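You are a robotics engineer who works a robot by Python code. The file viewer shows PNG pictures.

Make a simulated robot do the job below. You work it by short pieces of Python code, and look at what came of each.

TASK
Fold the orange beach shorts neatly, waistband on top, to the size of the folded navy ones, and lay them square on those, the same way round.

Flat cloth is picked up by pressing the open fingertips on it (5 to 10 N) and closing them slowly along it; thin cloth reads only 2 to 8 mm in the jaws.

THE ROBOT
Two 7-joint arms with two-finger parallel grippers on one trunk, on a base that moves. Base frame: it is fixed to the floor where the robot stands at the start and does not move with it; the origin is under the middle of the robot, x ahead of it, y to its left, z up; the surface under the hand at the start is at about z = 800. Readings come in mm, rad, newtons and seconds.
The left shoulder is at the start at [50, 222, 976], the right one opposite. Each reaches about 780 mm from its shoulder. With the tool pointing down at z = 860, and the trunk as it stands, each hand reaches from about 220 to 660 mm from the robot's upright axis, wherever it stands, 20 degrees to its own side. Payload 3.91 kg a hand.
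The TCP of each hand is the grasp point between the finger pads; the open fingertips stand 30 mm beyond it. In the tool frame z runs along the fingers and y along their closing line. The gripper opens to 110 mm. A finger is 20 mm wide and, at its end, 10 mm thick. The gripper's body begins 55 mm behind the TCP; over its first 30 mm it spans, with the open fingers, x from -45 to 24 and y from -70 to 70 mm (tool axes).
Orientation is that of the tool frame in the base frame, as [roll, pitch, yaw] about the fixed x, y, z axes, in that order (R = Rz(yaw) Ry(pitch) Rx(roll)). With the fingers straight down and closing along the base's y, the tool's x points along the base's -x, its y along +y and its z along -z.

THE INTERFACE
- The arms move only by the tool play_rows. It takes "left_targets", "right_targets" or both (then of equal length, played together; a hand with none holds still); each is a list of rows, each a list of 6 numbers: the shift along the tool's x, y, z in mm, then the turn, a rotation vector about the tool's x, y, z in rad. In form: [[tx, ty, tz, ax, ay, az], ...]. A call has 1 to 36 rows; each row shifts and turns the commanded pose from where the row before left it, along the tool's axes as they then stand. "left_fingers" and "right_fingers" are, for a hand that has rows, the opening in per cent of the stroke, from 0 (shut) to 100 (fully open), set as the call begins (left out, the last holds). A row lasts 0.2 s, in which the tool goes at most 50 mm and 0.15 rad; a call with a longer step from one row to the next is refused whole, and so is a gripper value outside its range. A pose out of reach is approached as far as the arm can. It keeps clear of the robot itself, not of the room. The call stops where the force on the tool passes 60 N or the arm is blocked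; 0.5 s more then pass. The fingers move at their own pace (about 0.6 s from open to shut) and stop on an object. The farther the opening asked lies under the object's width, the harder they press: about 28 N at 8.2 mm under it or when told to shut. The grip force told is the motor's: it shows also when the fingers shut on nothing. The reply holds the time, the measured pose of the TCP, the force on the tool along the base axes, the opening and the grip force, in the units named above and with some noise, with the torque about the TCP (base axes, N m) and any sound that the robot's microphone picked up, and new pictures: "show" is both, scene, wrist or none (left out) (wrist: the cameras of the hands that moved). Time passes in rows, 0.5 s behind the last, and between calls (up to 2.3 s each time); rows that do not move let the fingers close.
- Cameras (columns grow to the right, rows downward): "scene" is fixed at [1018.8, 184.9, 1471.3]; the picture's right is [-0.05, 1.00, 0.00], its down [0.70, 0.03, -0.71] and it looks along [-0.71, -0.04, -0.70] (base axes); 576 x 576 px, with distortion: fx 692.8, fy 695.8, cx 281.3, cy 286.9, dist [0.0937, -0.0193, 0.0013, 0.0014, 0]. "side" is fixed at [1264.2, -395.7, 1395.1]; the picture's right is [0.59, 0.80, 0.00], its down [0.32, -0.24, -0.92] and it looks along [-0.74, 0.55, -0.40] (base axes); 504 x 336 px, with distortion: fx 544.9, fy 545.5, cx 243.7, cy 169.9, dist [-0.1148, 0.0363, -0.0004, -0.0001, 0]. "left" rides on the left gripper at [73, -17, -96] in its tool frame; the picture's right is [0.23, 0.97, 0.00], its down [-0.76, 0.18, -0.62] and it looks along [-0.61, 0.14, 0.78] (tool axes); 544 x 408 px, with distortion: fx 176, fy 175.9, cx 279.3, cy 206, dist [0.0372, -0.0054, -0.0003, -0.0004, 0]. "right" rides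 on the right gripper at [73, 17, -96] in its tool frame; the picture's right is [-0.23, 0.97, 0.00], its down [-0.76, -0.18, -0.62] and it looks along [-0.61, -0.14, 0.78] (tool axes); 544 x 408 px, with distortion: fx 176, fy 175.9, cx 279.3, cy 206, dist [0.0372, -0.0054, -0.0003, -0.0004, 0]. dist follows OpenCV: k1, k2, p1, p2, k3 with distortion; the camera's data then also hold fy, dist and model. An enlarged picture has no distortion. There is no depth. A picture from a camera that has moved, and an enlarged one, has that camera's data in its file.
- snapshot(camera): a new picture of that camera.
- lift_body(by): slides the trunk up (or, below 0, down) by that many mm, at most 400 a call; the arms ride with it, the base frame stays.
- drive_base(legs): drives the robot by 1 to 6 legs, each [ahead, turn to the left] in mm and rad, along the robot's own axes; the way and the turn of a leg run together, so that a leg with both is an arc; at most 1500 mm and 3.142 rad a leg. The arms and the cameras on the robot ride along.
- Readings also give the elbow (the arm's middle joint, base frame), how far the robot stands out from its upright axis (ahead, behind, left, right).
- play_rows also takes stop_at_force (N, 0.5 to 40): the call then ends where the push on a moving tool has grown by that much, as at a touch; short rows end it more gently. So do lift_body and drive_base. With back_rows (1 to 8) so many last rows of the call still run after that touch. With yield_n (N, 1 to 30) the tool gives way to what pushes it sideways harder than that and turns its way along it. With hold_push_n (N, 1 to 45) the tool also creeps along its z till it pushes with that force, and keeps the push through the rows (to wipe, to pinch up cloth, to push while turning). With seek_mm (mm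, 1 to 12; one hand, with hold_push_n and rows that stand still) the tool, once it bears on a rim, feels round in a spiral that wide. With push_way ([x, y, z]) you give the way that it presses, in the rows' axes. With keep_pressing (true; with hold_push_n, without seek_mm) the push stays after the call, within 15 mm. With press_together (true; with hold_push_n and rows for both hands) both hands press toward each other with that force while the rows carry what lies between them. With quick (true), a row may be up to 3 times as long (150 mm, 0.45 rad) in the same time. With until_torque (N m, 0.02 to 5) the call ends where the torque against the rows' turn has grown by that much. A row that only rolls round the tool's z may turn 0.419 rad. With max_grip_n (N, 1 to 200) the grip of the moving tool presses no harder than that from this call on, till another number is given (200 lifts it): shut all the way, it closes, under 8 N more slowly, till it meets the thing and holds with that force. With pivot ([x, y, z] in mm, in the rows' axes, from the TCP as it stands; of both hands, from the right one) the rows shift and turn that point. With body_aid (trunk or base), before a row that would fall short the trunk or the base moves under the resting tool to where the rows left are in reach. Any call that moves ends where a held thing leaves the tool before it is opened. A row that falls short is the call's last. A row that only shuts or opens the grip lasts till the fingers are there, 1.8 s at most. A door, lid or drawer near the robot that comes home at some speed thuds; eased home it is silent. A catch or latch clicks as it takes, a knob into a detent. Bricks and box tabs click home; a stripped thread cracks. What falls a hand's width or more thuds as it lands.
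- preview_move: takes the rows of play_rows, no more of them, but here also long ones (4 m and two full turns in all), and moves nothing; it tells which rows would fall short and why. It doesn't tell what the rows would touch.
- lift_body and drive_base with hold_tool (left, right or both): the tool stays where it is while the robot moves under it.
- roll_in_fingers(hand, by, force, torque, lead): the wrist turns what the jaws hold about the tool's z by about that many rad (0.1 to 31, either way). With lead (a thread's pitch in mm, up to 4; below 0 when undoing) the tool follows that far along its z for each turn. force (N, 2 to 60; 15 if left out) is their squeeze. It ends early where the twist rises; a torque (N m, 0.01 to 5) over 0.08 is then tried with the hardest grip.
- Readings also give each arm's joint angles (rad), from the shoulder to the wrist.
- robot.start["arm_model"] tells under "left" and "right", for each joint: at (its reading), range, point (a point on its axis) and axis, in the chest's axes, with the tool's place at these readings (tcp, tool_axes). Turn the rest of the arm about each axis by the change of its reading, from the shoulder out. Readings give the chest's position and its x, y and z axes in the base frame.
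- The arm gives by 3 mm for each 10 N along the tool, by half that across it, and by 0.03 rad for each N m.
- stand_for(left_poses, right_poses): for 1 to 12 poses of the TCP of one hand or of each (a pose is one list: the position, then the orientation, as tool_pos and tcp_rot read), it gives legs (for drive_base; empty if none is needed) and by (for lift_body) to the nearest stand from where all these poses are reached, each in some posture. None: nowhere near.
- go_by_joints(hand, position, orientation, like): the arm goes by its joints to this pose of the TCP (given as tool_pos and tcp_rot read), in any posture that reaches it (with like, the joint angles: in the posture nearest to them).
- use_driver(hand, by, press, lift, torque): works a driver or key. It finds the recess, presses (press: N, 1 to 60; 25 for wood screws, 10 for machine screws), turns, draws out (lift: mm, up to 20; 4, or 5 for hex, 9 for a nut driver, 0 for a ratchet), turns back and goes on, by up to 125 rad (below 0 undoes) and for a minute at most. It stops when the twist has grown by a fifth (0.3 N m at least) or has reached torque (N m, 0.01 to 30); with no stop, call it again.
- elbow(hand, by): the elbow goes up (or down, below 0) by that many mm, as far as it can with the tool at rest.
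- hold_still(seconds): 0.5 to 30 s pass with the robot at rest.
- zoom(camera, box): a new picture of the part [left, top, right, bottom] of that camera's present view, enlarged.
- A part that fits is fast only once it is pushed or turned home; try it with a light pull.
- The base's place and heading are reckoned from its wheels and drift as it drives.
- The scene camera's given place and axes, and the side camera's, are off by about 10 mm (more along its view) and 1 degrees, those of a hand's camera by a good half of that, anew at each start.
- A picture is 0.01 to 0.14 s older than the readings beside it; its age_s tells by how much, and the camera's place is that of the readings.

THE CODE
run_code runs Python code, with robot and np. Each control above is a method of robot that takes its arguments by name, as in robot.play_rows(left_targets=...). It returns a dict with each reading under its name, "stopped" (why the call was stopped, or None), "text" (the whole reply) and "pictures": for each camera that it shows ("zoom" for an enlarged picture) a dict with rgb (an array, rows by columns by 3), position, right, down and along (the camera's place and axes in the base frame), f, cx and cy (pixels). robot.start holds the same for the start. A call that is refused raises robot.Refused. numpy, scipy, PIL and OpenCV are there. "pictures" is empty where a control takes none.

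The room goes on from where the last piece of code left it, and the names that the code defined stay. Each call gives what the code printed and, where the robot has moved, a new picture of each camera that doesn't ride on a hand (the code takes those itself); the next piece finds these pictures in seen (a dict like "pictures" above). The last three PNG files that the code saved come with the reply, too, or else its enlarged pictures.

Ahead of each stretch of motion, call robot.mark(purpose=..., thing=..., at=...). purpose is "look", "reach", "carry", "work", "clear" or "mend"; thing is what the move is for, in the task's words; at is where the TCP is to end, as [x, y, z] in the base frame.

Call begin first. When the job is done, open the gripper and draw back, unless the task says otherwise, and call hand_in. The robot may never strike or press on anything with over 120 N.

Request:
begin()

```text
The code runs in /workdir/runs/start0.
clock: 0.0
left_tool_pos: [311.6, 325.4, 1119.6]
left_tcp_rot: [-3.14, 0.002, -3.138]
left_force: [0.0, 0.0, 0.0]
left_ft_torque: [0.0, 0.0, 0.0]
left_width: 109.9
left_grip_force: 0.0
left_joint angles: [0.014, 2.368, 0.531, 1.602, 2.457, -1.918, 0.426]
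left_elbow: [64.0, 423.0, 1196.0]
right_tool_pos: [403.3, -4.2, 1113.7]
right_tcp_rot: [-3.14, 0.0, -3.142]
right_force: [0.0, 0.0, 0.0]
right_ft_torque: [0.0, 0.0, 0.0]
right_width: 109.9
right_grip_force: 0.0
right_joint angles: [2.529, 0.038, -1.976, 1.033, 2.548, -1.824, 0.918]
right_elbow: [228.0, -215.0, 1216.0]
trunk travel left (down, up): [-218.0, 264.0]
robot x, y, heading: [-0.5, -2.2, -0.001]
stands out: [450.0, 290.0, 500.0, 290.0]
chest position: [0.0, -0.0, 976.2]
chest axes: [[1.0, 0.0, 0.0], [0.0, 1.0, 0.0], [0.0, 0.0, 1.0]]
at 0 s; pictures: scene, side
```

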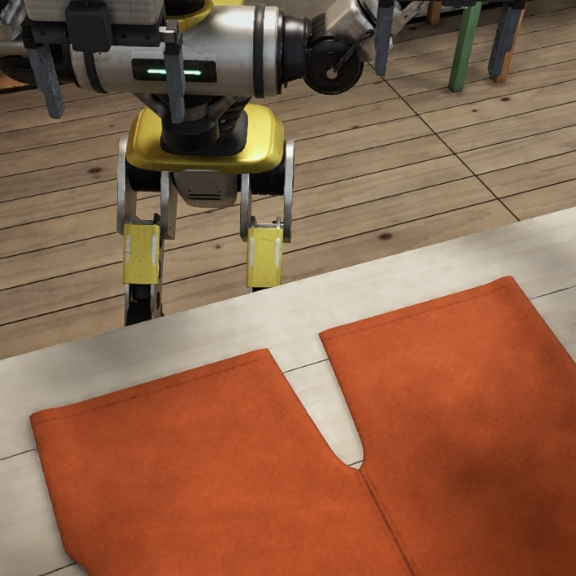

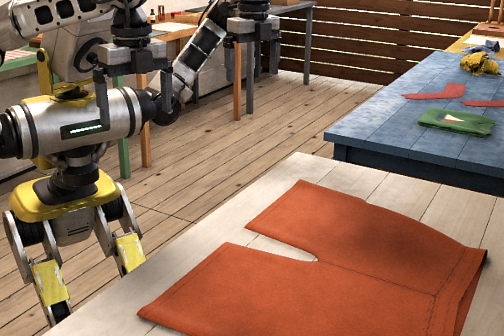

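```python
from PIL import Image
print(robot.start.keys())
print({k:(v if k!='rgb' else v.shape) for k,v in robot.start['pictures']['scene'].items()})
P={}
for c in ['left','right']:
    r=robot.snapshot(camera=c)
    p=r['pictures'][c]; P[c]=p
    print({k:(v if k!='rgb' else v.shape) for k,v in p.items()})
    Image.fromarray(p['rgb']).resize((1088,816),Image.LANCZOS).save(c+'.png')
print(robot.start['arm_model'])
```

```text
dict_keys(['stopped', 'text', 'clock', 'left_tool_pos', 'left_tcp_rot', 'left_force', 'left_ft_torque', 'left_width', 'left_grip_force', 'left_joint angles', 'left_elbow', 'right_tool_pos', 'right_tcp_rot', 'right_force', 'right_ft_torque', 'right_width', 'right_grip_force', 'right_joint angles', 'right_elbow', 'trunk travel left (down, up)', 'robot x, y, heading', 'stands out', 'chest position', 'chest axes', 'pictures', 'arm_model'])
{'position': array([1018.8,  184.9, 1471.3]), 'right': array([-0.0492,  0.9988,  0.    ]), 'down': array([ 0.7026,  0.0346, -0.7107]), 'along': array([-0.7098, -0.035 , -0.7035]), 'f': 692.8, 'cx': 281.3, 'cy': 286.9, 'fy': 695.8, 'dist': array([ 0.0937, -0.0193,  0.0013,  0.0014,  0.    ]), 'model': 'radial', 'age_s': 0.039, 'rgb': (576, 576, 3)}
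{'position': array([ 239.2,  308.8, 1216.1]), 'right': array([-0.2304,  0.9731, -0.0041]), 'down': array([0.7594, 0.1824, 0.6246]), 'along': array([ 0.6086,  0.1407, -0.781 ]), 'f': 176.0, 'cx': 279.3, 'cy': 206.0, 'fy': 175.9, 'dist': array([ 0.0372, -0.0054, -0.0003, -0.0004,  0.    ]), 'model': 'radial', 'age_s': 0.051, 'rgb': (408, 544, 3)}
{'position': array([ 331.6,   13.1, 1209.2]), 'right': array([ 0.2263,  0.9741, -0.0018]), 'down': array([ 0.7614, -0.1757,  0.624 ]), 'along': array([ 0.6075, -0.1426, -0.7814]), 'f': 176.0, 'cx': 279.3, 'cy': 206.0, 'fy': 175.9, 'dist': array([ 0.0372, -0.0054, -0.0003, -0.0004,  0.    ]), 'model': 'radial', 'age_s': 0.027, 'rgb': (408, 544, 3)}
{'left': {'at': [0.01396, 2.36771, 0.5311, 1.60308, 2.4569, -1.91829, 0.42551], 'range': [[-1.15192, 2.96706], [-0.40143, 2.56563], [-2.56563, 2.56563], [0.03491, 2.51327], [-2.86234, 2.86234], [-2.00713, 2.00713], [-3.00197, 3.00197]], 'point': [[50.0, 157.8, 0.0], [50.0, 222.2, 0.0], [49.1, 284.6, 63.9], [64.2, 423.0, 220.2], [143.5, 401.3, 266.3], [311.4, 325.9, 333.4], [311.4, 325.8, 278.4]], 'axis': [[0.0, -1.0, 0.0], [0.9999, 0.0, 0.0139], [0.01, -0.6989, -0.7152], [0.5149, 0.6167, -0.5955], [-0.8571, 0.3847, -0.3427], [-0.4101, -0.9121, 0.0018], [-0.0014, 0.0026, 1.0]], 'slides': [False, False, False, False, False, False, False], 'tcp': [311.6, 325.4, 143.4], 'tool_axes': [[-1.0, -0.0031, -0.0014], [-0.0031, 1.0, -0.0026], [0.0014, -0.0026, -1.0]]}, 'right': {'at': [2.52985, 0.03892, -1.97536, 1.03341, 2.54905, -1.82439, 0.91717], 'range': [[-1.15192, 2.96706], [-0.40143, 2.56563], [-2.56563, 2.56563], [0.03491, 2.51327], [-2.86234, 2.86234], [-2.00713, 2.00713], [-3.00197, 3.00197]], 'point': [[50.0, -157.8, 0.0], [50.0, -222.2, 0.0], [101.2, -225.7, 73.0], [227.6, -215.4, 239.5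], [288.2, -154.6, 278.6], [403.4, -4.0, 327.5], [403.4, -4.1, 272.5]], 'axis': [[0.0, -1.0, 0.0], [0.8186, 0.0, -0.5743], [0.5739, -0.0389, 0.818], [-0.7437, 0.3933, 0.5405], [0.5882, 0.7692, 0.2497], [0.7943, -0.6076, 0.0004], [-0.0004, -0.0011, -1.0]], 'slides': [False, False, False, False, False, False, False], 'tcp': [403.3, -4.2, 137.5], 'tool_axes': [[-1.0, -0.0006, 0.0004], [-0.0006, 1.0, -0.0011], [-0.0004, -0.0011, -1.0]]}}
at 0 s; pictures: left.png, right.png
```

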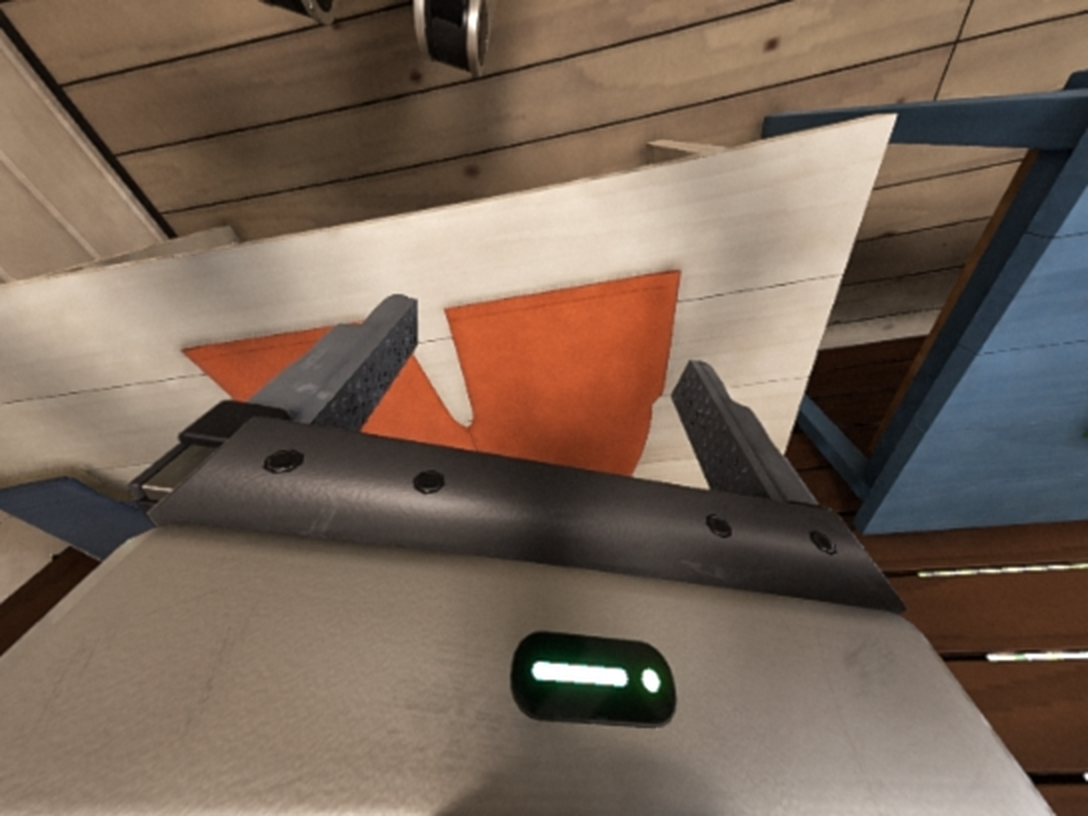

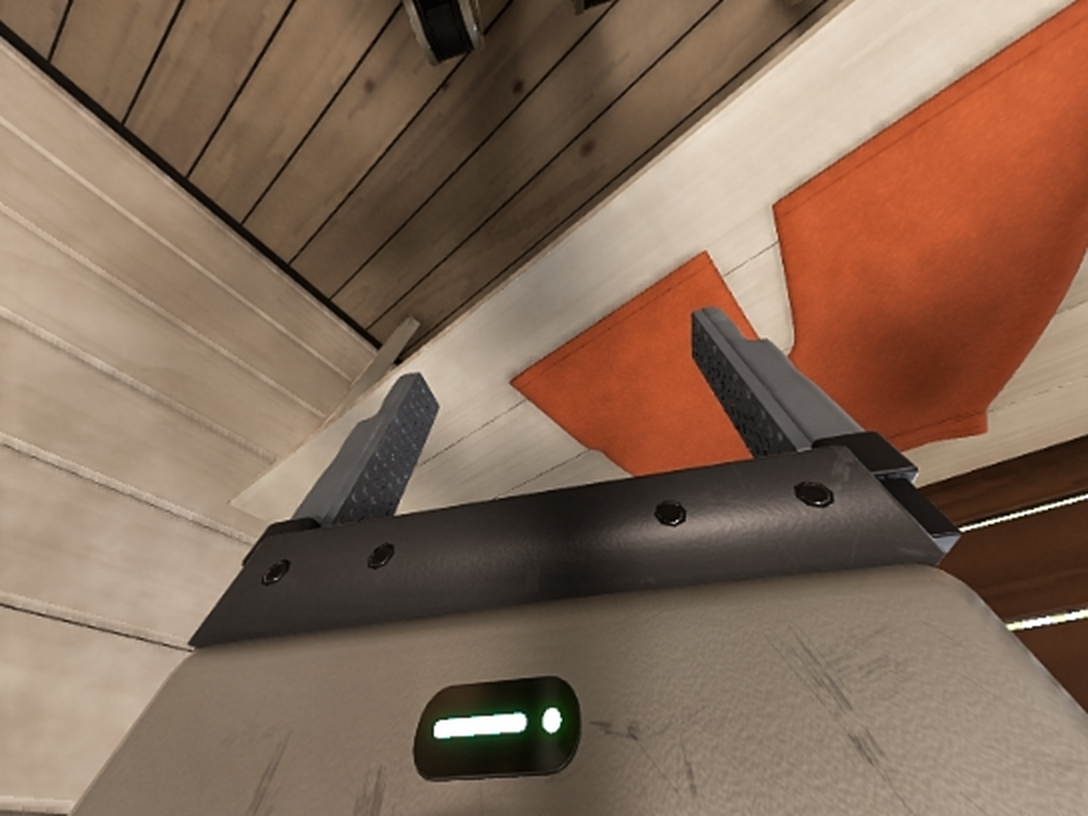

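```python
import cv2
from scipy.spatial.transform import Rotation as Rot
def proj(p,X):
    X=np.asarray(X,float); d=X-p['position']
    z=d@p['along']; x=d@p['right']/z; y=d@p['down']/z
    k=p.get('dist'); 
    if k is not None:
        k1,k2,p1,p2,k3=k; r2=x*x+y*y; s=1+k1*r2+k2*r2**2+k3*r2**3
        bad=r2>4.0
        x,y=x*s+2*p1*x*y+p2*(r2+2*x*x), y*s+p1*(r2+2*y*y)+2*p2*x*y
        z=np.where(bad,-1,z)
    u=p['f']*x+p['cx']; v=p.get('fy',p['f'])*y+p['cy']
    return np.stack([np.where(z>0,u,-1e4),np.where(z>0,v,-1e4)],-1)
def ray(p,uv):
    K=np.array([[p['f'],0,p['cx']],[0,p.get('fy',p['f']),p['cy']],[0,0,1]])
    k=p.get('dist'); k=np.zeros(5) if k is None else np.array(k)
    n=cv2.undistortPointsIter(np.array(uv,float).reshape(-1,1,2),K,k,None,None,(cv2.TERM_CRITERIA_COUNT|cv2.TERM_CRITERIA_EPS,100,1e-9)).reshape(-1,2)
    d=n[:,:1]*p['right']+n[:,1:]*p['down']+p['along']
    return d/np.linalg.norm(d,axis=1,keepdims=True)
def hit(p,uv,z=800):
    d=ray(p,uv); t=(z-p['position'][2])/d[:,2]
    return p['position']+t[:,None]*d
def ortho(p,z=800,xr=(200,1200),yr=(-800,900),s=1.5,grid=100):
    # picture: up = +x, left = +y
    xs=np.arange(xr[1],xr[0],-s); ys=np.arange(yr[1],yr[0],-s)
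    X,Y=np.meshgrid(xs,ys,indexing='ij')
    uv=proj(p,np.stack([X,Y,np.full_like(X,z)],-1)).astype(np.float32)
    im=cv2.remap(p['rgb'],uv[...,0],uv[...,1],cv2.INTER_CUBIC)
    im=np.ascontiguousarray(im)
    if grid:
        for x in range(int(np.ceil(xr[0]/grid)*grid),xr[1],grid):
            r=int((xr[1]-x)/s); ov=im.copy(); cv2.line(ov,(0,r),(im.shape[1],r),(0,255,255),1); im=cv2.addWeighted(ov,.3,im,.7,0); cv2.putText(im,str(x),(2,r-2),0,.4,(0,255,0),1)
        for y in range(int(np.ceil(yr[0]/grid)*grid),yr[1],grid):
            c=int((yr[1]-y)/s); ov=im.copy(); cv2.line(ov,(c,0),(c,im.shape[0]),(0,255,255),1); im=cv2.addWeighted(ov,.3,im,.7,0); cv2.putText(im,str(y),(c+2,12),0,.4,(0,255,0),1)
    return im
P['scene']=robot.start['pictures']['scene'];P['side']=robot.start['pictures']['side']
P0=dict(P)
Image.fromarray(np.vstack([ortho(P['scene']),ortho(P['side'])])).save('a.png')
Image.fromarray(np.vstack([ortho(P['left']),ortho(P['right'])])).save('b.png')
```

```text
at 0 s; pictures: a.png, b.png
```

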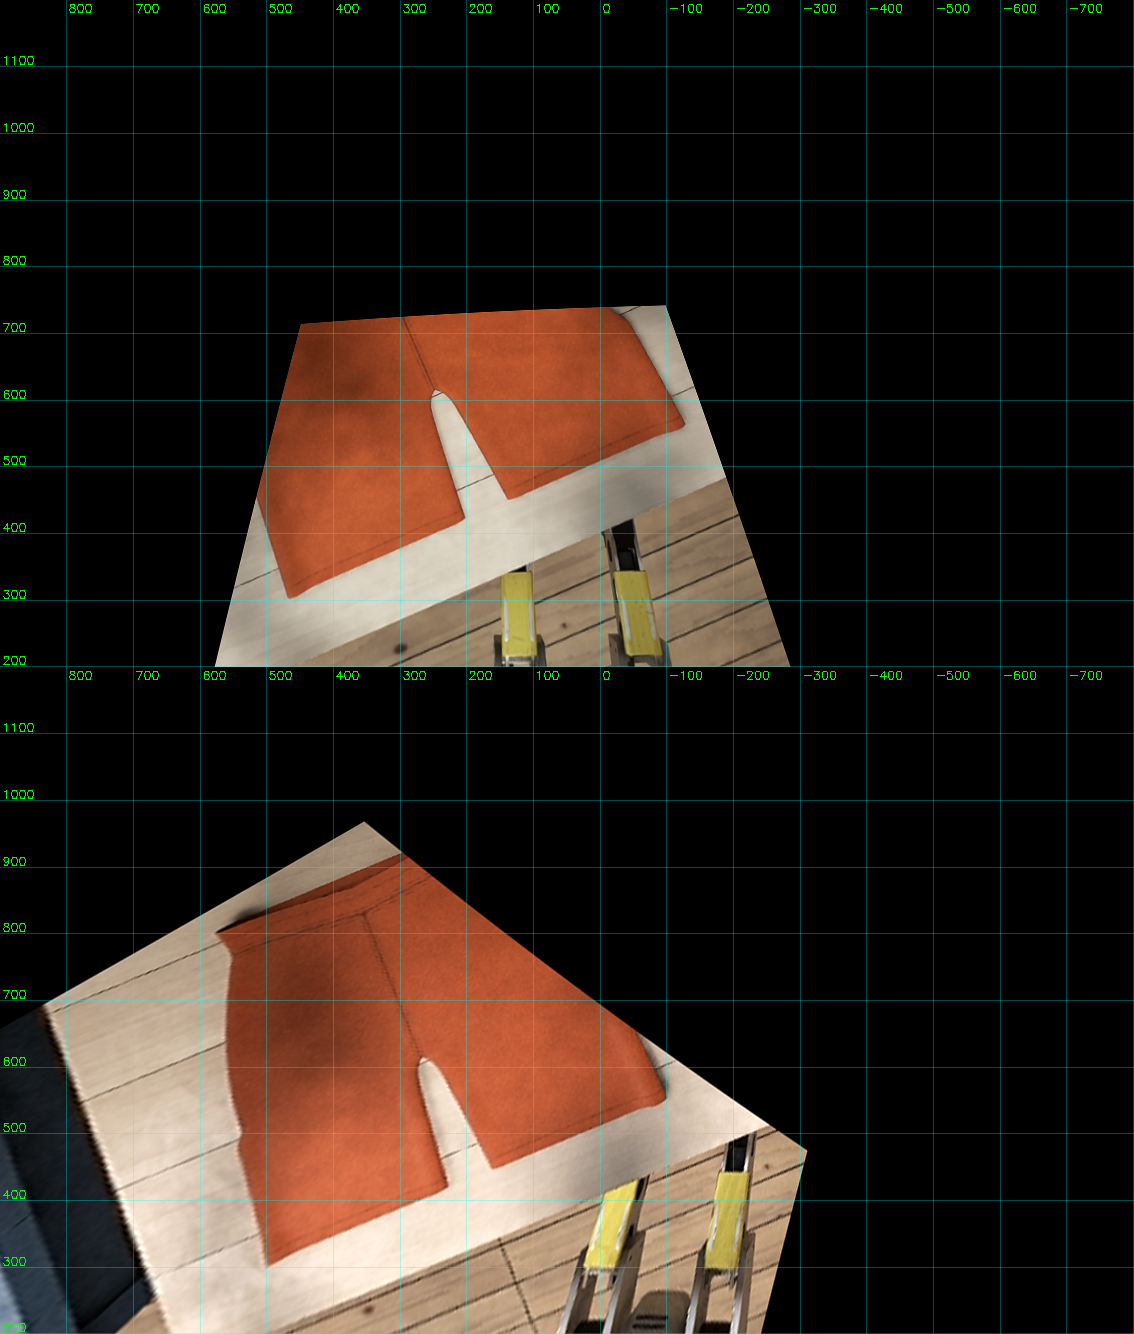

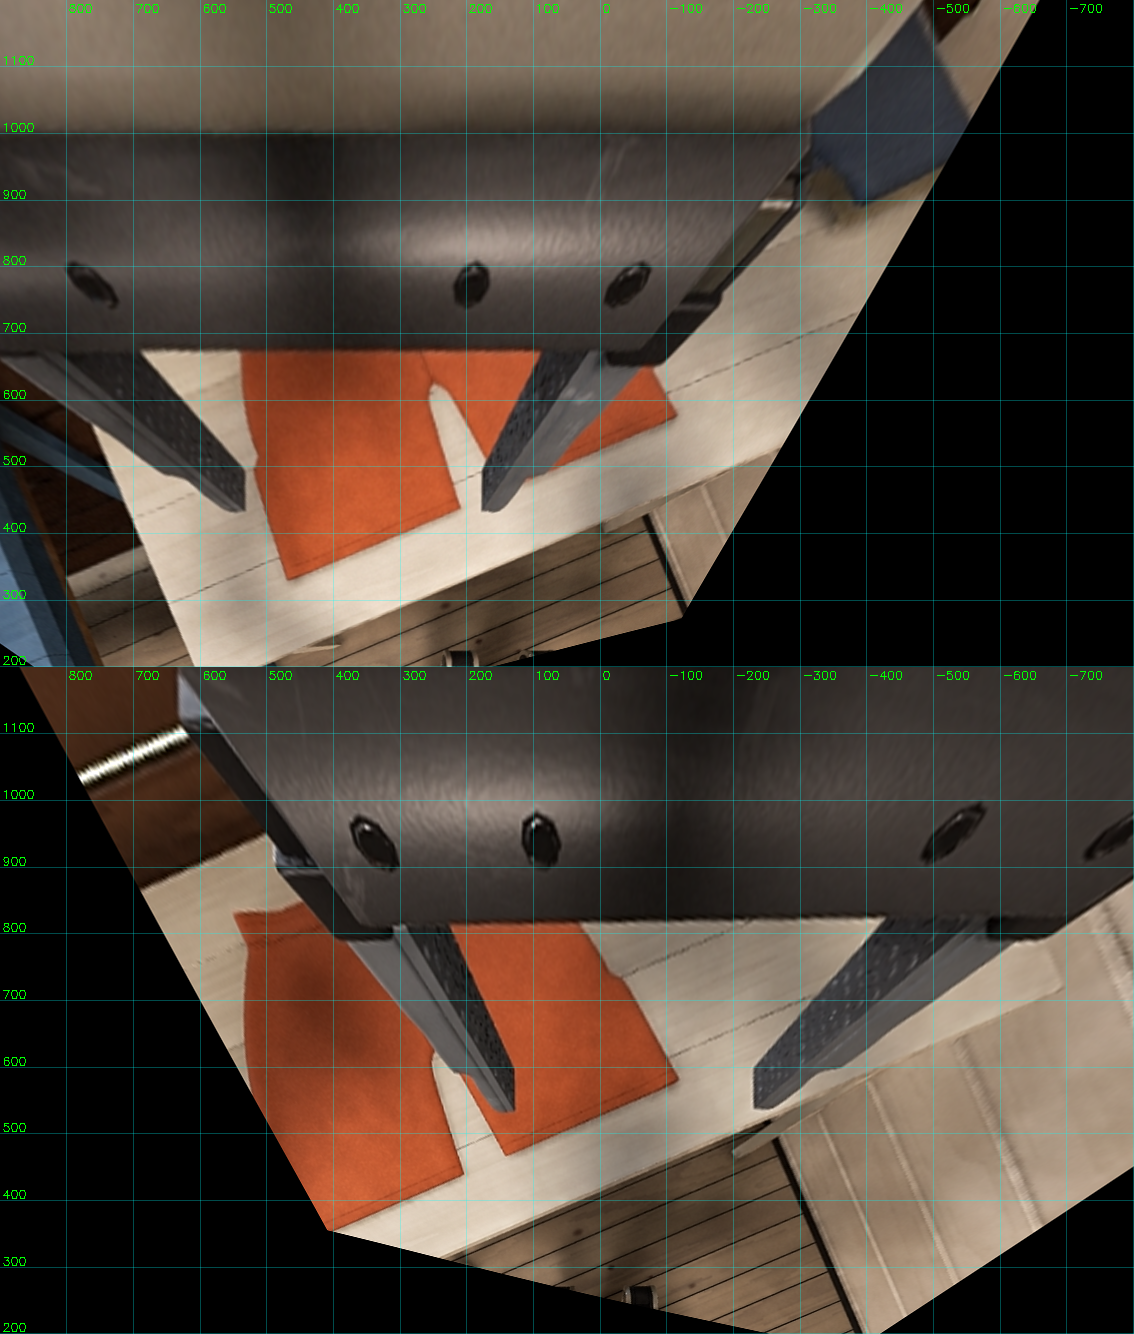

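```python
r=robot.zoom(camera='left',box=[0,215,100,305]); z1=r['pictures']['zoom']; print({k:(v if k!='rgb' else v.shape) for k,v in z1.items()})
Image.fromarray(z1['rgb']).save('a.png')
r=robot.zoom(camera='side',box=[330,200,504,336]); z2=r['pictures']['zoom']
Image.fromarray(z2['rgb']).save('b.png')
r=robot.zoom(camera='side',box=[0,80,256,336]); z3=r['pictures']['zoom']
Image.fromarray(z3['rgb']).save('c.png')
```

```text
{'position': array([ 239.2,  308.8, 1216.1]), 'right': array([-0.2304,  0.9731, -0.0041]), 'down': array([0.7594, 0.1824, 0.6246]), 'along': array([ 0.6086,  0.1407, -0.781 ]), 'f': 830.6, 'cx': 1247.8, 'cy': -40.8, 'age_s': 0.051, 'rgb': (410, 544, 3)}
at 0 s; pictures: a.png, b.png, c.png
```

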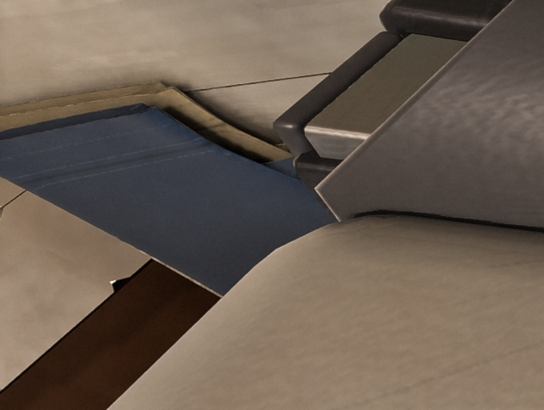

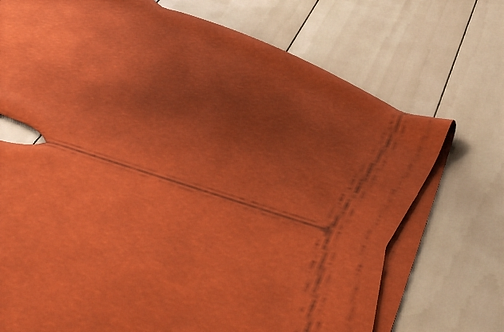

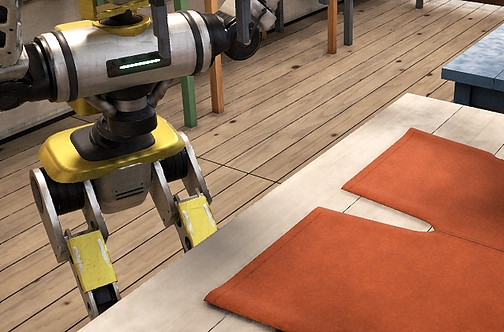

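```python
# table edge from the scene camera
e=hit(P['scene'],[[0,359.5],[576,207]]); print(e, np.degrees(np.arctan2(*(e[1]-e[0])[[1,0]]))-90)
TH=np.radians(22.0)
def T2B(u,v,z=0): 
    u=np.asarray(u,float);v=np.asarray(v,float)
    return np.stack([u*np.cos(TH)-v*np.sin(TH),u*np.sin(TH)+v*np.cos(TH),z+0*u],-1)
def B2T(X):
    X=np.asarray(X,float); return np.stack([X[...,0]*np.cos(TH)+X[...,1]*np.sin(TH),-X[...,0]*np.sin(TH)+X[...,1]*np.cos(TH),X[...,2]],-1)
def orthoT(p,z=800,ur=(300,1150),vr=(-1000,550),s=1.5,grid=100,gain=1.0):
    us=np.arange(ur[1],ur[0],-s); vs=np.arange(vr[1],vr[0],-s)
    U,V=np.meshgrid(us,vs,indexing='ij')
    uv=proj(p,T2B(U,V,z)).astype(np.float32)
    im=np.ascontiguousarray(cv2.remap(p['rgb'],uv[...,0],uv[...,1],cv2.INTER_CUBIC))
    if gain!=1: im=np.clip(im*gain,0,255).astype(np.uint8)
    if grid:
        ov=im.copy()
        xs=range(int(np.ceil(ur[0]/grid)*grid),ur[1],grid); ys=range(int(np.ceil(vr[0]/grid)*grid),vr[1],grid)
        for x in xs: r=int(round((ur[1]-x)/s)); cv2.line(ov,(0,r),(im.shape[1],r),(0,255,255),1)
        for y in ys: c=int(round((vr[1]-y)/s)); cv2.line(ov,(c,0),(c,im.shape[0]),(0,255,255),1)
        im=cv2.addWeighted(ov,.25,im,.75,0)
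        for x in xs: cv2.putText(im,str(x),(2,int((ur[1]-x)/s)-2),0,.4,(0,255,0),1)
        for y in ys: cv2.putText(im,str(y),(int((vr[1]-y)/s)+2,12),0,.4,(0,255,0),1)
    return im
Image.fromarray(np.vstack([orthoT(P['scene']),orthoT(P['side'])])).save('a.png')
Image.fromarray(np.vstack([orthoT(P['left']),orthoT(P['right'])])).save('b.png')
Image.fromarray(orthoT(z1,z=830,ur=(500,1100),vr=(-1000,-400),s=0.7,grid=50,gain=1.6)).save('c.png')
```

```text
[[ 484.48207176 -188.08478659  800.        ]
 [ 146.4239646   592.42268073  800.        ]] 23.418692596391367
at 0 s; pictures: a.png, b.png, c.png
```

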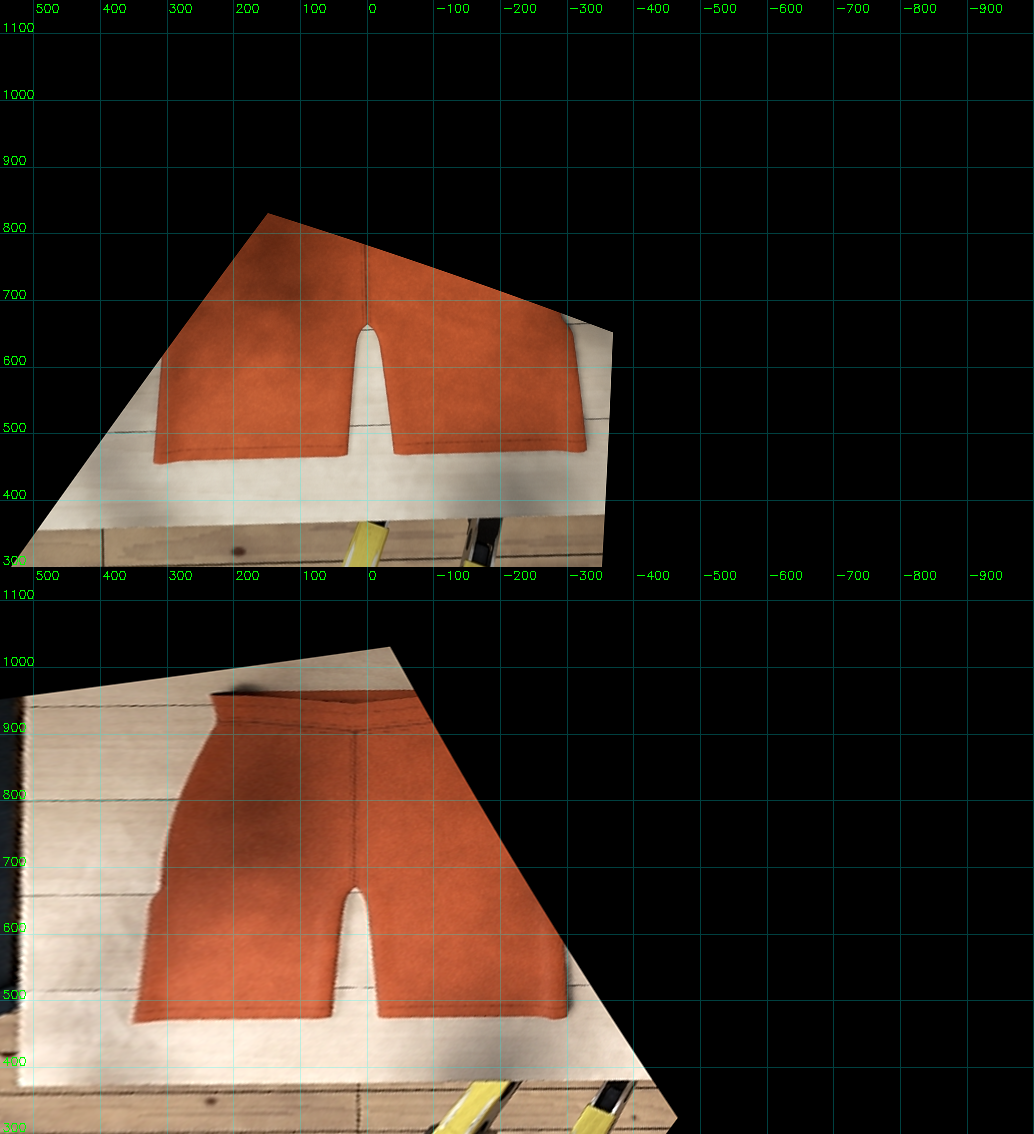

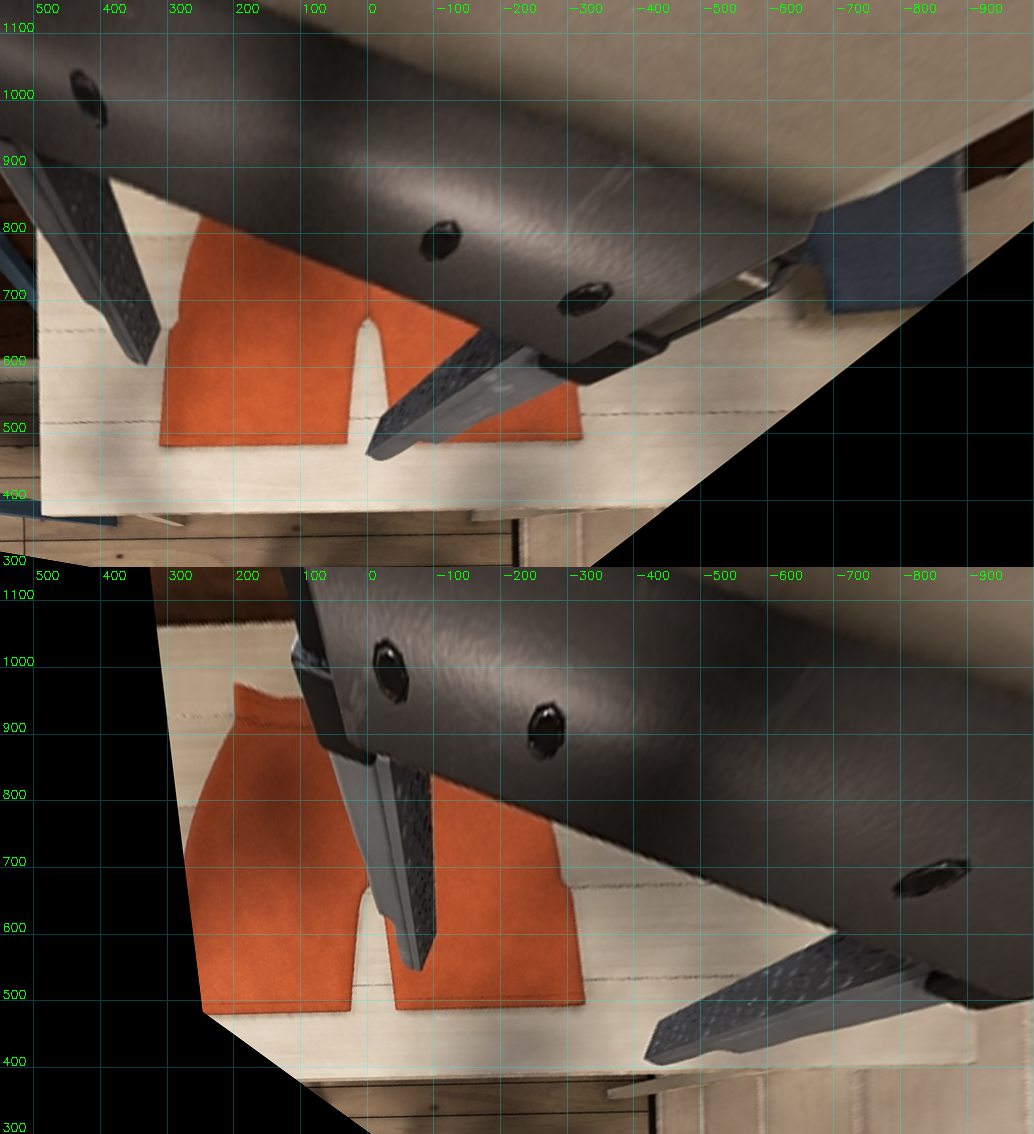

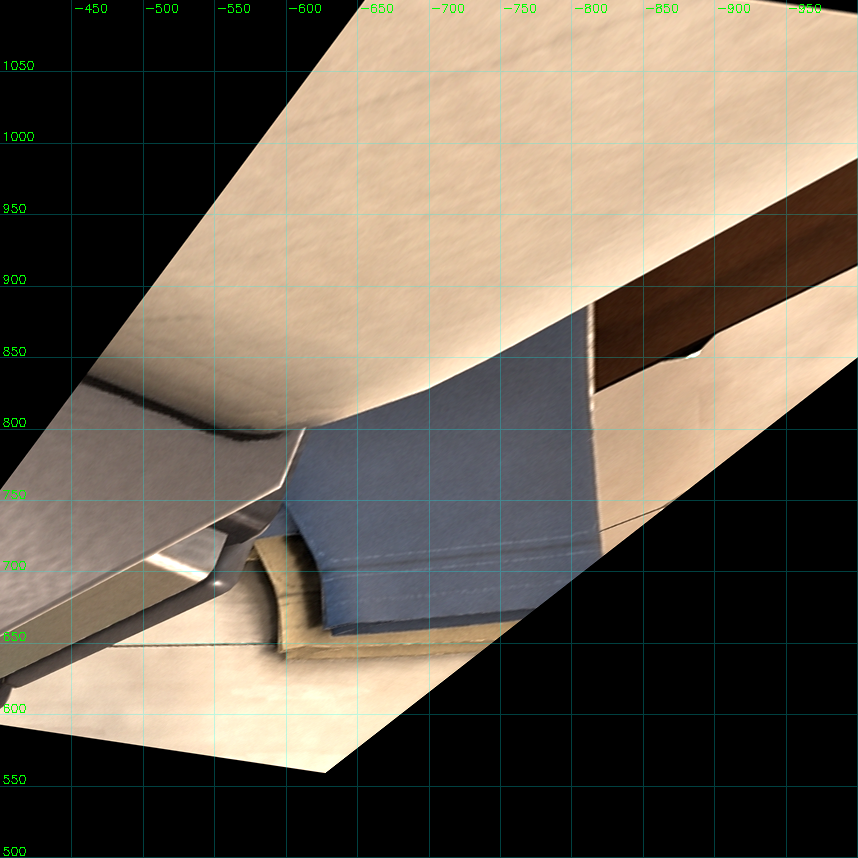

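```python
r=robot.zoom(camera='side',box=[0,60,200,336]); z4=r['pictures']['zoom']
Image.fromarray(z4['rgb']).resize((z4['rgb'].shape[1]*2,z4['rgb'].shape[0]*2),Image.LANCZOS).save('a.png')
r=robot.zoom(camera='scene',box=[40,0,380,340]); z5=r['pictures']['zoom']
Image.fromarray(z5['rgb']).save('b.png')
r=robot.zoom(camera='left',box=[60,0,340,140]); z6=r['pictures']['zoom']
Image.fromarray(z6['rgb']).save('c.png')
print(z4['rgb'].shape,z5['rgb'].shape)
```

```text
(332, 504, 3) (576, 576, 3)
at 0 s; pictures: a.png, b.png, c.png
```

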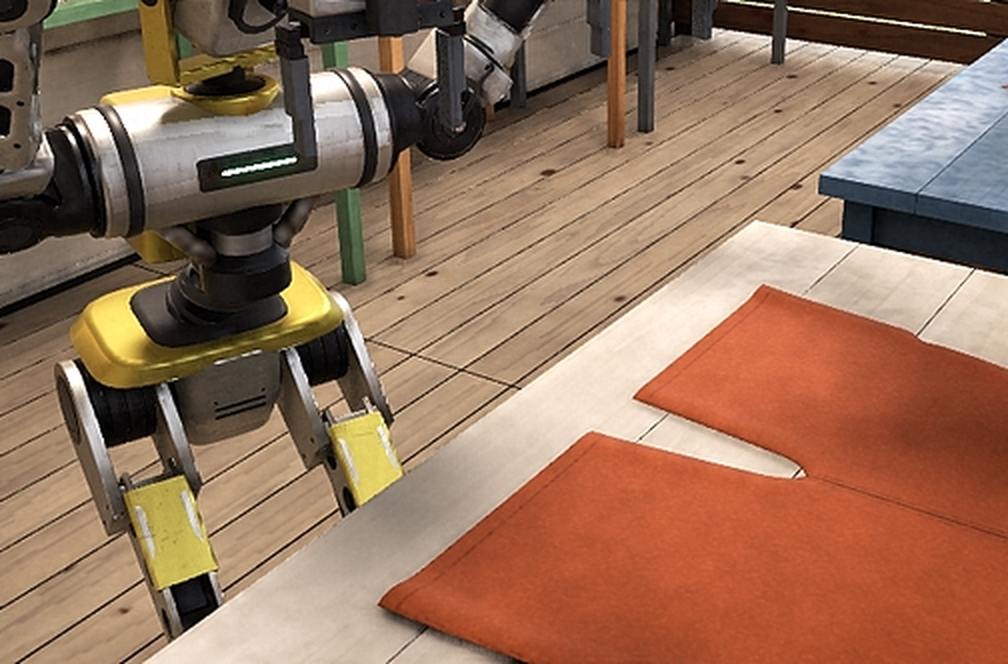

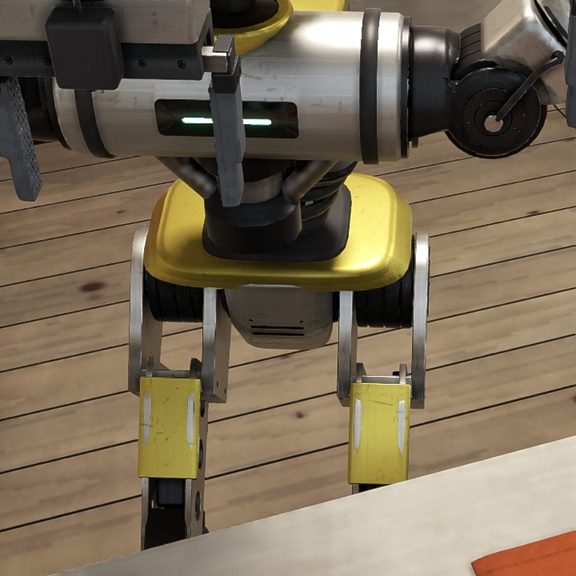

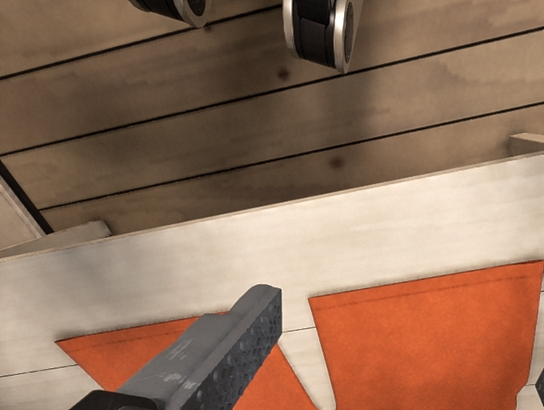

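```python
def tri(obs):
    A=np.zeros((3,3));b=np.zeros(3)
    for p,uv in obs:
        d=ray(p,[uv])[0];M=np.eye(3)-np.outer(d,d);A+=M;b+=M@p['position']
    X=np.linalg.solve(A,b)
    return X.round(0),[round(float(np.linalg.norm(np.cross(X-p['position'],ray(p,[uv])[0]))),1) for p,uv in obs]
for n,a,b in [('bar',(130,83.5),(225,121)),('hip',(118,181),(278,288)),('Lth',(179,210),(381,385)),('Rth',(79,242),(170,379)),('Rthb',(94,290),(167,478)),('belly',(119,203),(278,330))]:
    print(n,tri([(z4,a),(z5,b)]))
# wheels/knee from left and right camera
print('knee?',tri([(P['left'],(228,37)),(P['right'],(298,6))]))
print('rknee?',tri([(P['left'],(160,12)),(P['right'],(222,31))]))
print('crotch',tri([(P['left'],(234,213)),(P['scene'],(359,469))]),tri([(P['side'],(318,260)),(P['scene'],(359,469))]))
print('hemR',tri([(P['left'],(92,175.5)),(P['scene'],(30,415)),(P['right'],(255.5,191))]))
print('hemL',tri([(P['left'],(340,135)),(P['scene'],(512,276)),(P['side'],(300,179))]))
import json
print(robot.start['text'])
```

```text
bar (array([ 146.,   -5., 1004.]), [4.6, 4.6])
hip (array([-14.,  -3., 728.]), [4.6, 4.6])
Lth (array([ 40., 110., 641.]), [6.7, 6.7])
Rth (array([  42., -121.,  643.]), [5.2, 5.2])
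Rthb (array([ 110., -123.,  560.]), [4.2, 4.2])
belly (array([-14.,  -8., 673.]), [4.1, 4.1])
knee? (array([212., 106., 316.]), [4.9, 4.9])
rknee? (array([ 196., -191.,  175.]), [12.8, 12.8])
crotch (array([619., 251., 805.]), [2.3, 2.3]) (array([631., 249., 818.]), [3.7, 3.7])
hemR (array([ 575., -113.,  809.]), [7.6, 8.9, 2.6])
hemL (array([329., 465., 819.]), [3.4, 5.5, 8.3])
clock: 0.0
left_tool_pos: [311.6, 325.4, 1119.6]
left_tcp_rot: [-3.14, 0.002, -3.138]
left_force: [0.0, 0.0, 0.0]
left_ft_torque: [0.0, 0.0, 0.0]
left_width: 109.9
left_grip_force: 0.0
left_joint angles: [0.014, 2.368, 0.531, 1.602, 2.457, -1.918, 0.426]
left_elbow: [64.0, 423.0, 1196.0]
right_tool_pos: [403.3, -4.2, 1113.7]
right_tcp_rot: [-3.14, 0.0, -3.142]
right_force: [0.0, 0.0, 0.0]
right_ft_torque: [0.0, 0.0, 0.0]
right_width: 109.9
right_grip_force: 0.0
right_joint angles: [2.529, 0.038, -1.976, 1.033, 2.548, -1.824, 0.918]
right_elbow: [228.0, -215.0, 1216.0]
trunk travel left (down, up): [-218.0, 264.0]
robot x, y, heading: [-0.5, -2.2, -0.001]
stands out: [450.0, 290.0, 500.0, 290.0]
chest position: [0.0, -0.0, 976.2]
chest axes: [[1.0, 0.0, 0.0], [0.0, 1.0, 0.0], [0.0, 0.0, 1.0]]
at 0 s; pictures: none, as the robot has not moved
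```

```python
import time
from scipy.spatial.transform import Slerp
ST=dict(robot.start)
def Rof(rpy): return Rot.from_euler('xyz',rpy).as_matrix()
def Rz(a): return Rot.from_euler('z',a).as_matrix()
RD=np.diag([-1.,1,-1])
def cur(h,st=None):
    st=st or ST; return np.array(st[h+'_tool_pos'],float),Rof(st[h+'_tcp_rot'])
def torows(p0,poses):
    p,R=p0; rows=[]
    for q,Q in poses:
        rows.append([float(x) for x in np.r_[R.T@(np.array(q)-p),Rot.from_matrix(R.T@Q).as_rotvec()]]); p,R=np.array(q),Q
    return rows
def tool(yaw=0,tu=0,tv=0):
    # table axes. yaw: turn about vertical (0 = camera towards -u, closing along v). tu/tv: fingers lean to +u / +v (deg)
    t=np.radians(np.array([tv,-tu,0.]))
    return Rot.from_rotvec(t).as_matrix()@Rz(np.radians(yaw))@RD
def inrobot(pose,stand):
    u,v,h=stand; M=Rz(-np.radians(h))
    return M@(np.array(pose[0],float)-[u,v,0]),M@pose[1]
stand=(200,-450,60)
L=[inrobot(((500,-290,1000),tool(0)),stand),inrobot(((500,-290,832),tool(0)),stand),inrobot(((500,-100,1030),tool(0)),stand)]
Rr=[inrobot(((930,-180,1000),tool(0,20)),stand),inrobot(((930,-180,832),tool(0,20)),stand),inrobot(((930,-60,960),tool(0,20)),stand)]
t=time.time()
r=robot.preview_move(left_targets=torows(cur('left'),L),right_targets=torows(cur('right'),Rr))
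print(time.time()-t); print(r)
```

```text
0.4596590995788574
{'stopped': None, 'text': 'left hand would fall short: row 1, 2, 3 (row 1: joint 2 at its end (1 is at the shoulder); short by 292.0 mm and 0.593 rad; the last pose is in reach with the trunk moved by 150.0 mm; with body_aid the robot looks for a place from which the rows are in reach)\nright hand would fall short: row 1, 3 (row 1: joint 4 at its end (1 is at the shoulder); short by 18.0 mm and 0.035 rad; no clear posture reaches the last pose from here; it does with the base 100.0 mm ahead and 0.0 to the left and the trunk moved by 150.0; with body_aid the robot looks for a place from which the rows are in reach)', 'left hand would fall short': 'row 1, 2, 3 (row 1: joint 2 at its end (1 is at the shoulder); short by 292.0 mm and 0.593 rad; the last pose is in reach with the trunk moved by 150.0 mm; with body_aid the robot looks for a place from which the rows are in reach)', 'right hand would fall short': 'row 1, 3 (row 1: joint 4 at its end (1 is at the shoulder); short by 18.0 mm and 0.035 rad; no clear posture reaches the last pose from here; it does with the base 100.0 mm ahead and 0.0 to the left and the trunk moved by 150.0; with body_aid the robot looks for a place from which the rows are in reach)', 'pictures': {}}
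at 0 s; pictures: scene, side
```

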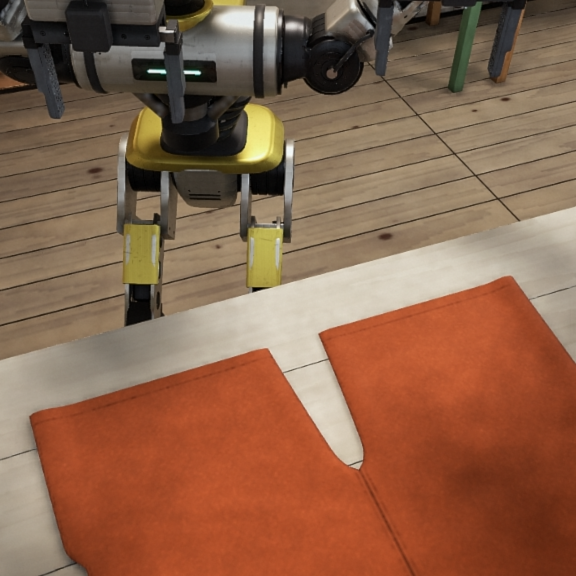

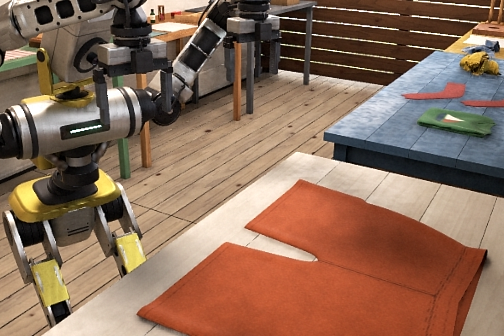

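```python
from scipy.optimize import least_squares
AM={h:{k:np.array(v) for k,v in robot.start['arm_model'][h].items()} for h in ('left','right')}
def rod(a,t):
    K=np.array([[0,-a[2],a[1]],[a[2],0,-a[0]],[-a[1],a[0],0]]); return np.eye(3)+np.sin(t)*K+(1-np.cos(t))*K@K
for h in AM: AM[h]['axis']=AM[h]['axis']/np.linalg.norm(AM[h]['axis'],axis=1,keepdims=True)
def fk(h,q):
    m=AM[h];R=np.eye(3);t=np.zeros(3);pts=[];axs=[]
    for i in range(7):
        pts.append(R@m['point'][i]+t);axs.append(R@m['axis'][i])
        Ri=rod(m['axis'][i],q[i]-m['at'][i]); t=R@(m['point'][i]-Ri@m['point'][i])+t; R=R@Ri
    return R@m['tcp']+t,R@m['tool_axes'].T,np.array(pts),np.array(axs)
def segd(a,b,c,d):
    s=np.linspace(0,1,9)[:,None]; A=a+(b-a)*s; e=d-c
    t=np.clip((A-c)@e/(e@e+1e-9),0,1)[:,None]; return np.linalg.norm(A-c-t*e,axis=1).min()
BODY=[(np.array([50.,-230,0]),np.array([50.,230,0]),72),(np.array([30.,0,120]),np.array([30.,0,300]),90),(np.array([-40.,0,0]),np.array([-60.,0,-250]),70),(np.array([-70.,-130,-260]),np.array([-70.,130,-260]),60)]
def caps(h,q):
    p,R,pts,_=fk(h,q)
    return [(pts[2],pts[3],45),(pts[3],pts[5],42),(pts[5],p-60*R[:,2],50),(p-75*R[:,2]-45*R[:,1],p-75*R[:,2]+45*R[:,1],35),(p-96*R[:,2]+70*R[:,0],p-96*R[:,2],28)]
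def selfclear(h,q):
    C=caps(h,q); m=segd(C[0][0]*.5+C[0][1]*.5,C[0][1],BODY[1][0],BODY[1][1])-45-90
    for c in C[1:]:
        for b in BODY: m=min(m,segd(c[0],c[1],b[0],b[1])-c[2]-b[2])
    return m
def armclear(ql,qr):
    return min(segd(a[0],a[1],b[0],b[1])-a[2]-b[2] for a in caps('left',ql) for b in caps('right',qr))
def ik(h,p,R,q0,it=40,mid=0.0):
    m=AM[h];q=np.array(q0,float);lo=m['range'][:,0]+.04;hi=m['range'][:,1]-.04
    for _ in range(it):
        P_,Q,pts,ax=fk(h,q)
        e=np.r_[(p-P_)/300,Rot.from_matrix(R@Q.T).as_rotvec()]
        if np.linalg.norm(e)<1e-3: break
        J=np.vstack([np.cross(ax,P_-pts).T/300,ax.T])
        free=np.ones(7,bool)
        for _2 in range(3):
            Jf=J*free; dq=Jf.T@np.linalg.solve(Jf@Jf.T+2e-3*np.eye(6),e)
            blk=((q<=lo+1e-6)&(dq<0))|((q>=hi-1e-6)&(dq>0))
            if not blk.any(): break
            free&=~blk
        dq*=min(1,.5/np.abs(dq).max()) if np.abs(dq).max()>0 else 1
        q=np.clip(q+dq,lo,hi)
    return q,np.linalg.norm(e)
rng=np.random.default_rng(0)
SEED={'right':[[2.5,0.04,-1.98,1.0,2.5,-1.8,.9],[1.6,.6,-1.3,1.3,1.5,-1.5,0],[1.2,.3,-1,1.5,1,-1.5,0],[2,1,-2,1.5,2,-1.5,0]]}
print(np.array(fk('right',[0]*7)[2]).round(0),fk('right',[0]*7)[1].round(2)); print(np.array(fk('left',[0]*7)[2]).round(0),fk('left',[0]*7)[1].round(2))
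print(fk('left',[0]*7)[3].round(2),fk('right',[0]*7)[3].round(2))
```

```text
[[  50. -158.    0.]
 [  50. -222.    0.]
 [  50. -222.  -89.]
 [  70. -222. -298.]
 [  50. -222. -390.]
 [  50. -222. -586.]
 [  50. -222. -641.]] [[-1. -0.  0.]
 [-0.  1. -0.]
 [-0. -0. -1.]]
[[  50.  158.    0.]
 [  50.  222.    0.]
 [  50.  222.  -89.]
 [  70.  222. -298.]
 [  50.  222. -390.]
 [  50.  222. -586.]
 [  50.  222. -641.]] [[-1. -0. -0.]
 [-0.  1.  0.]
 [-0.  0. -1.]]
[[ 0. -1.  0.]
 [ 1.  0. -0.]
 [ 0. -0.  1.]
 [ 0. -1. -0.]
 [ 0. -0.  1.]
 [ 0. -1. -0.]
 [ 0. -0.  1.]] [[ 0. -1.  0.]
 [-1.  0.  0.]
 [-0.  0. -1.]
 [-0. -1. -0.]
 [-0. -0. -1.]
 [ 0. -1.  0.]
 [ 0. -0. -1.]]
at 0 s; pictures: none, as the robot has not moved
```

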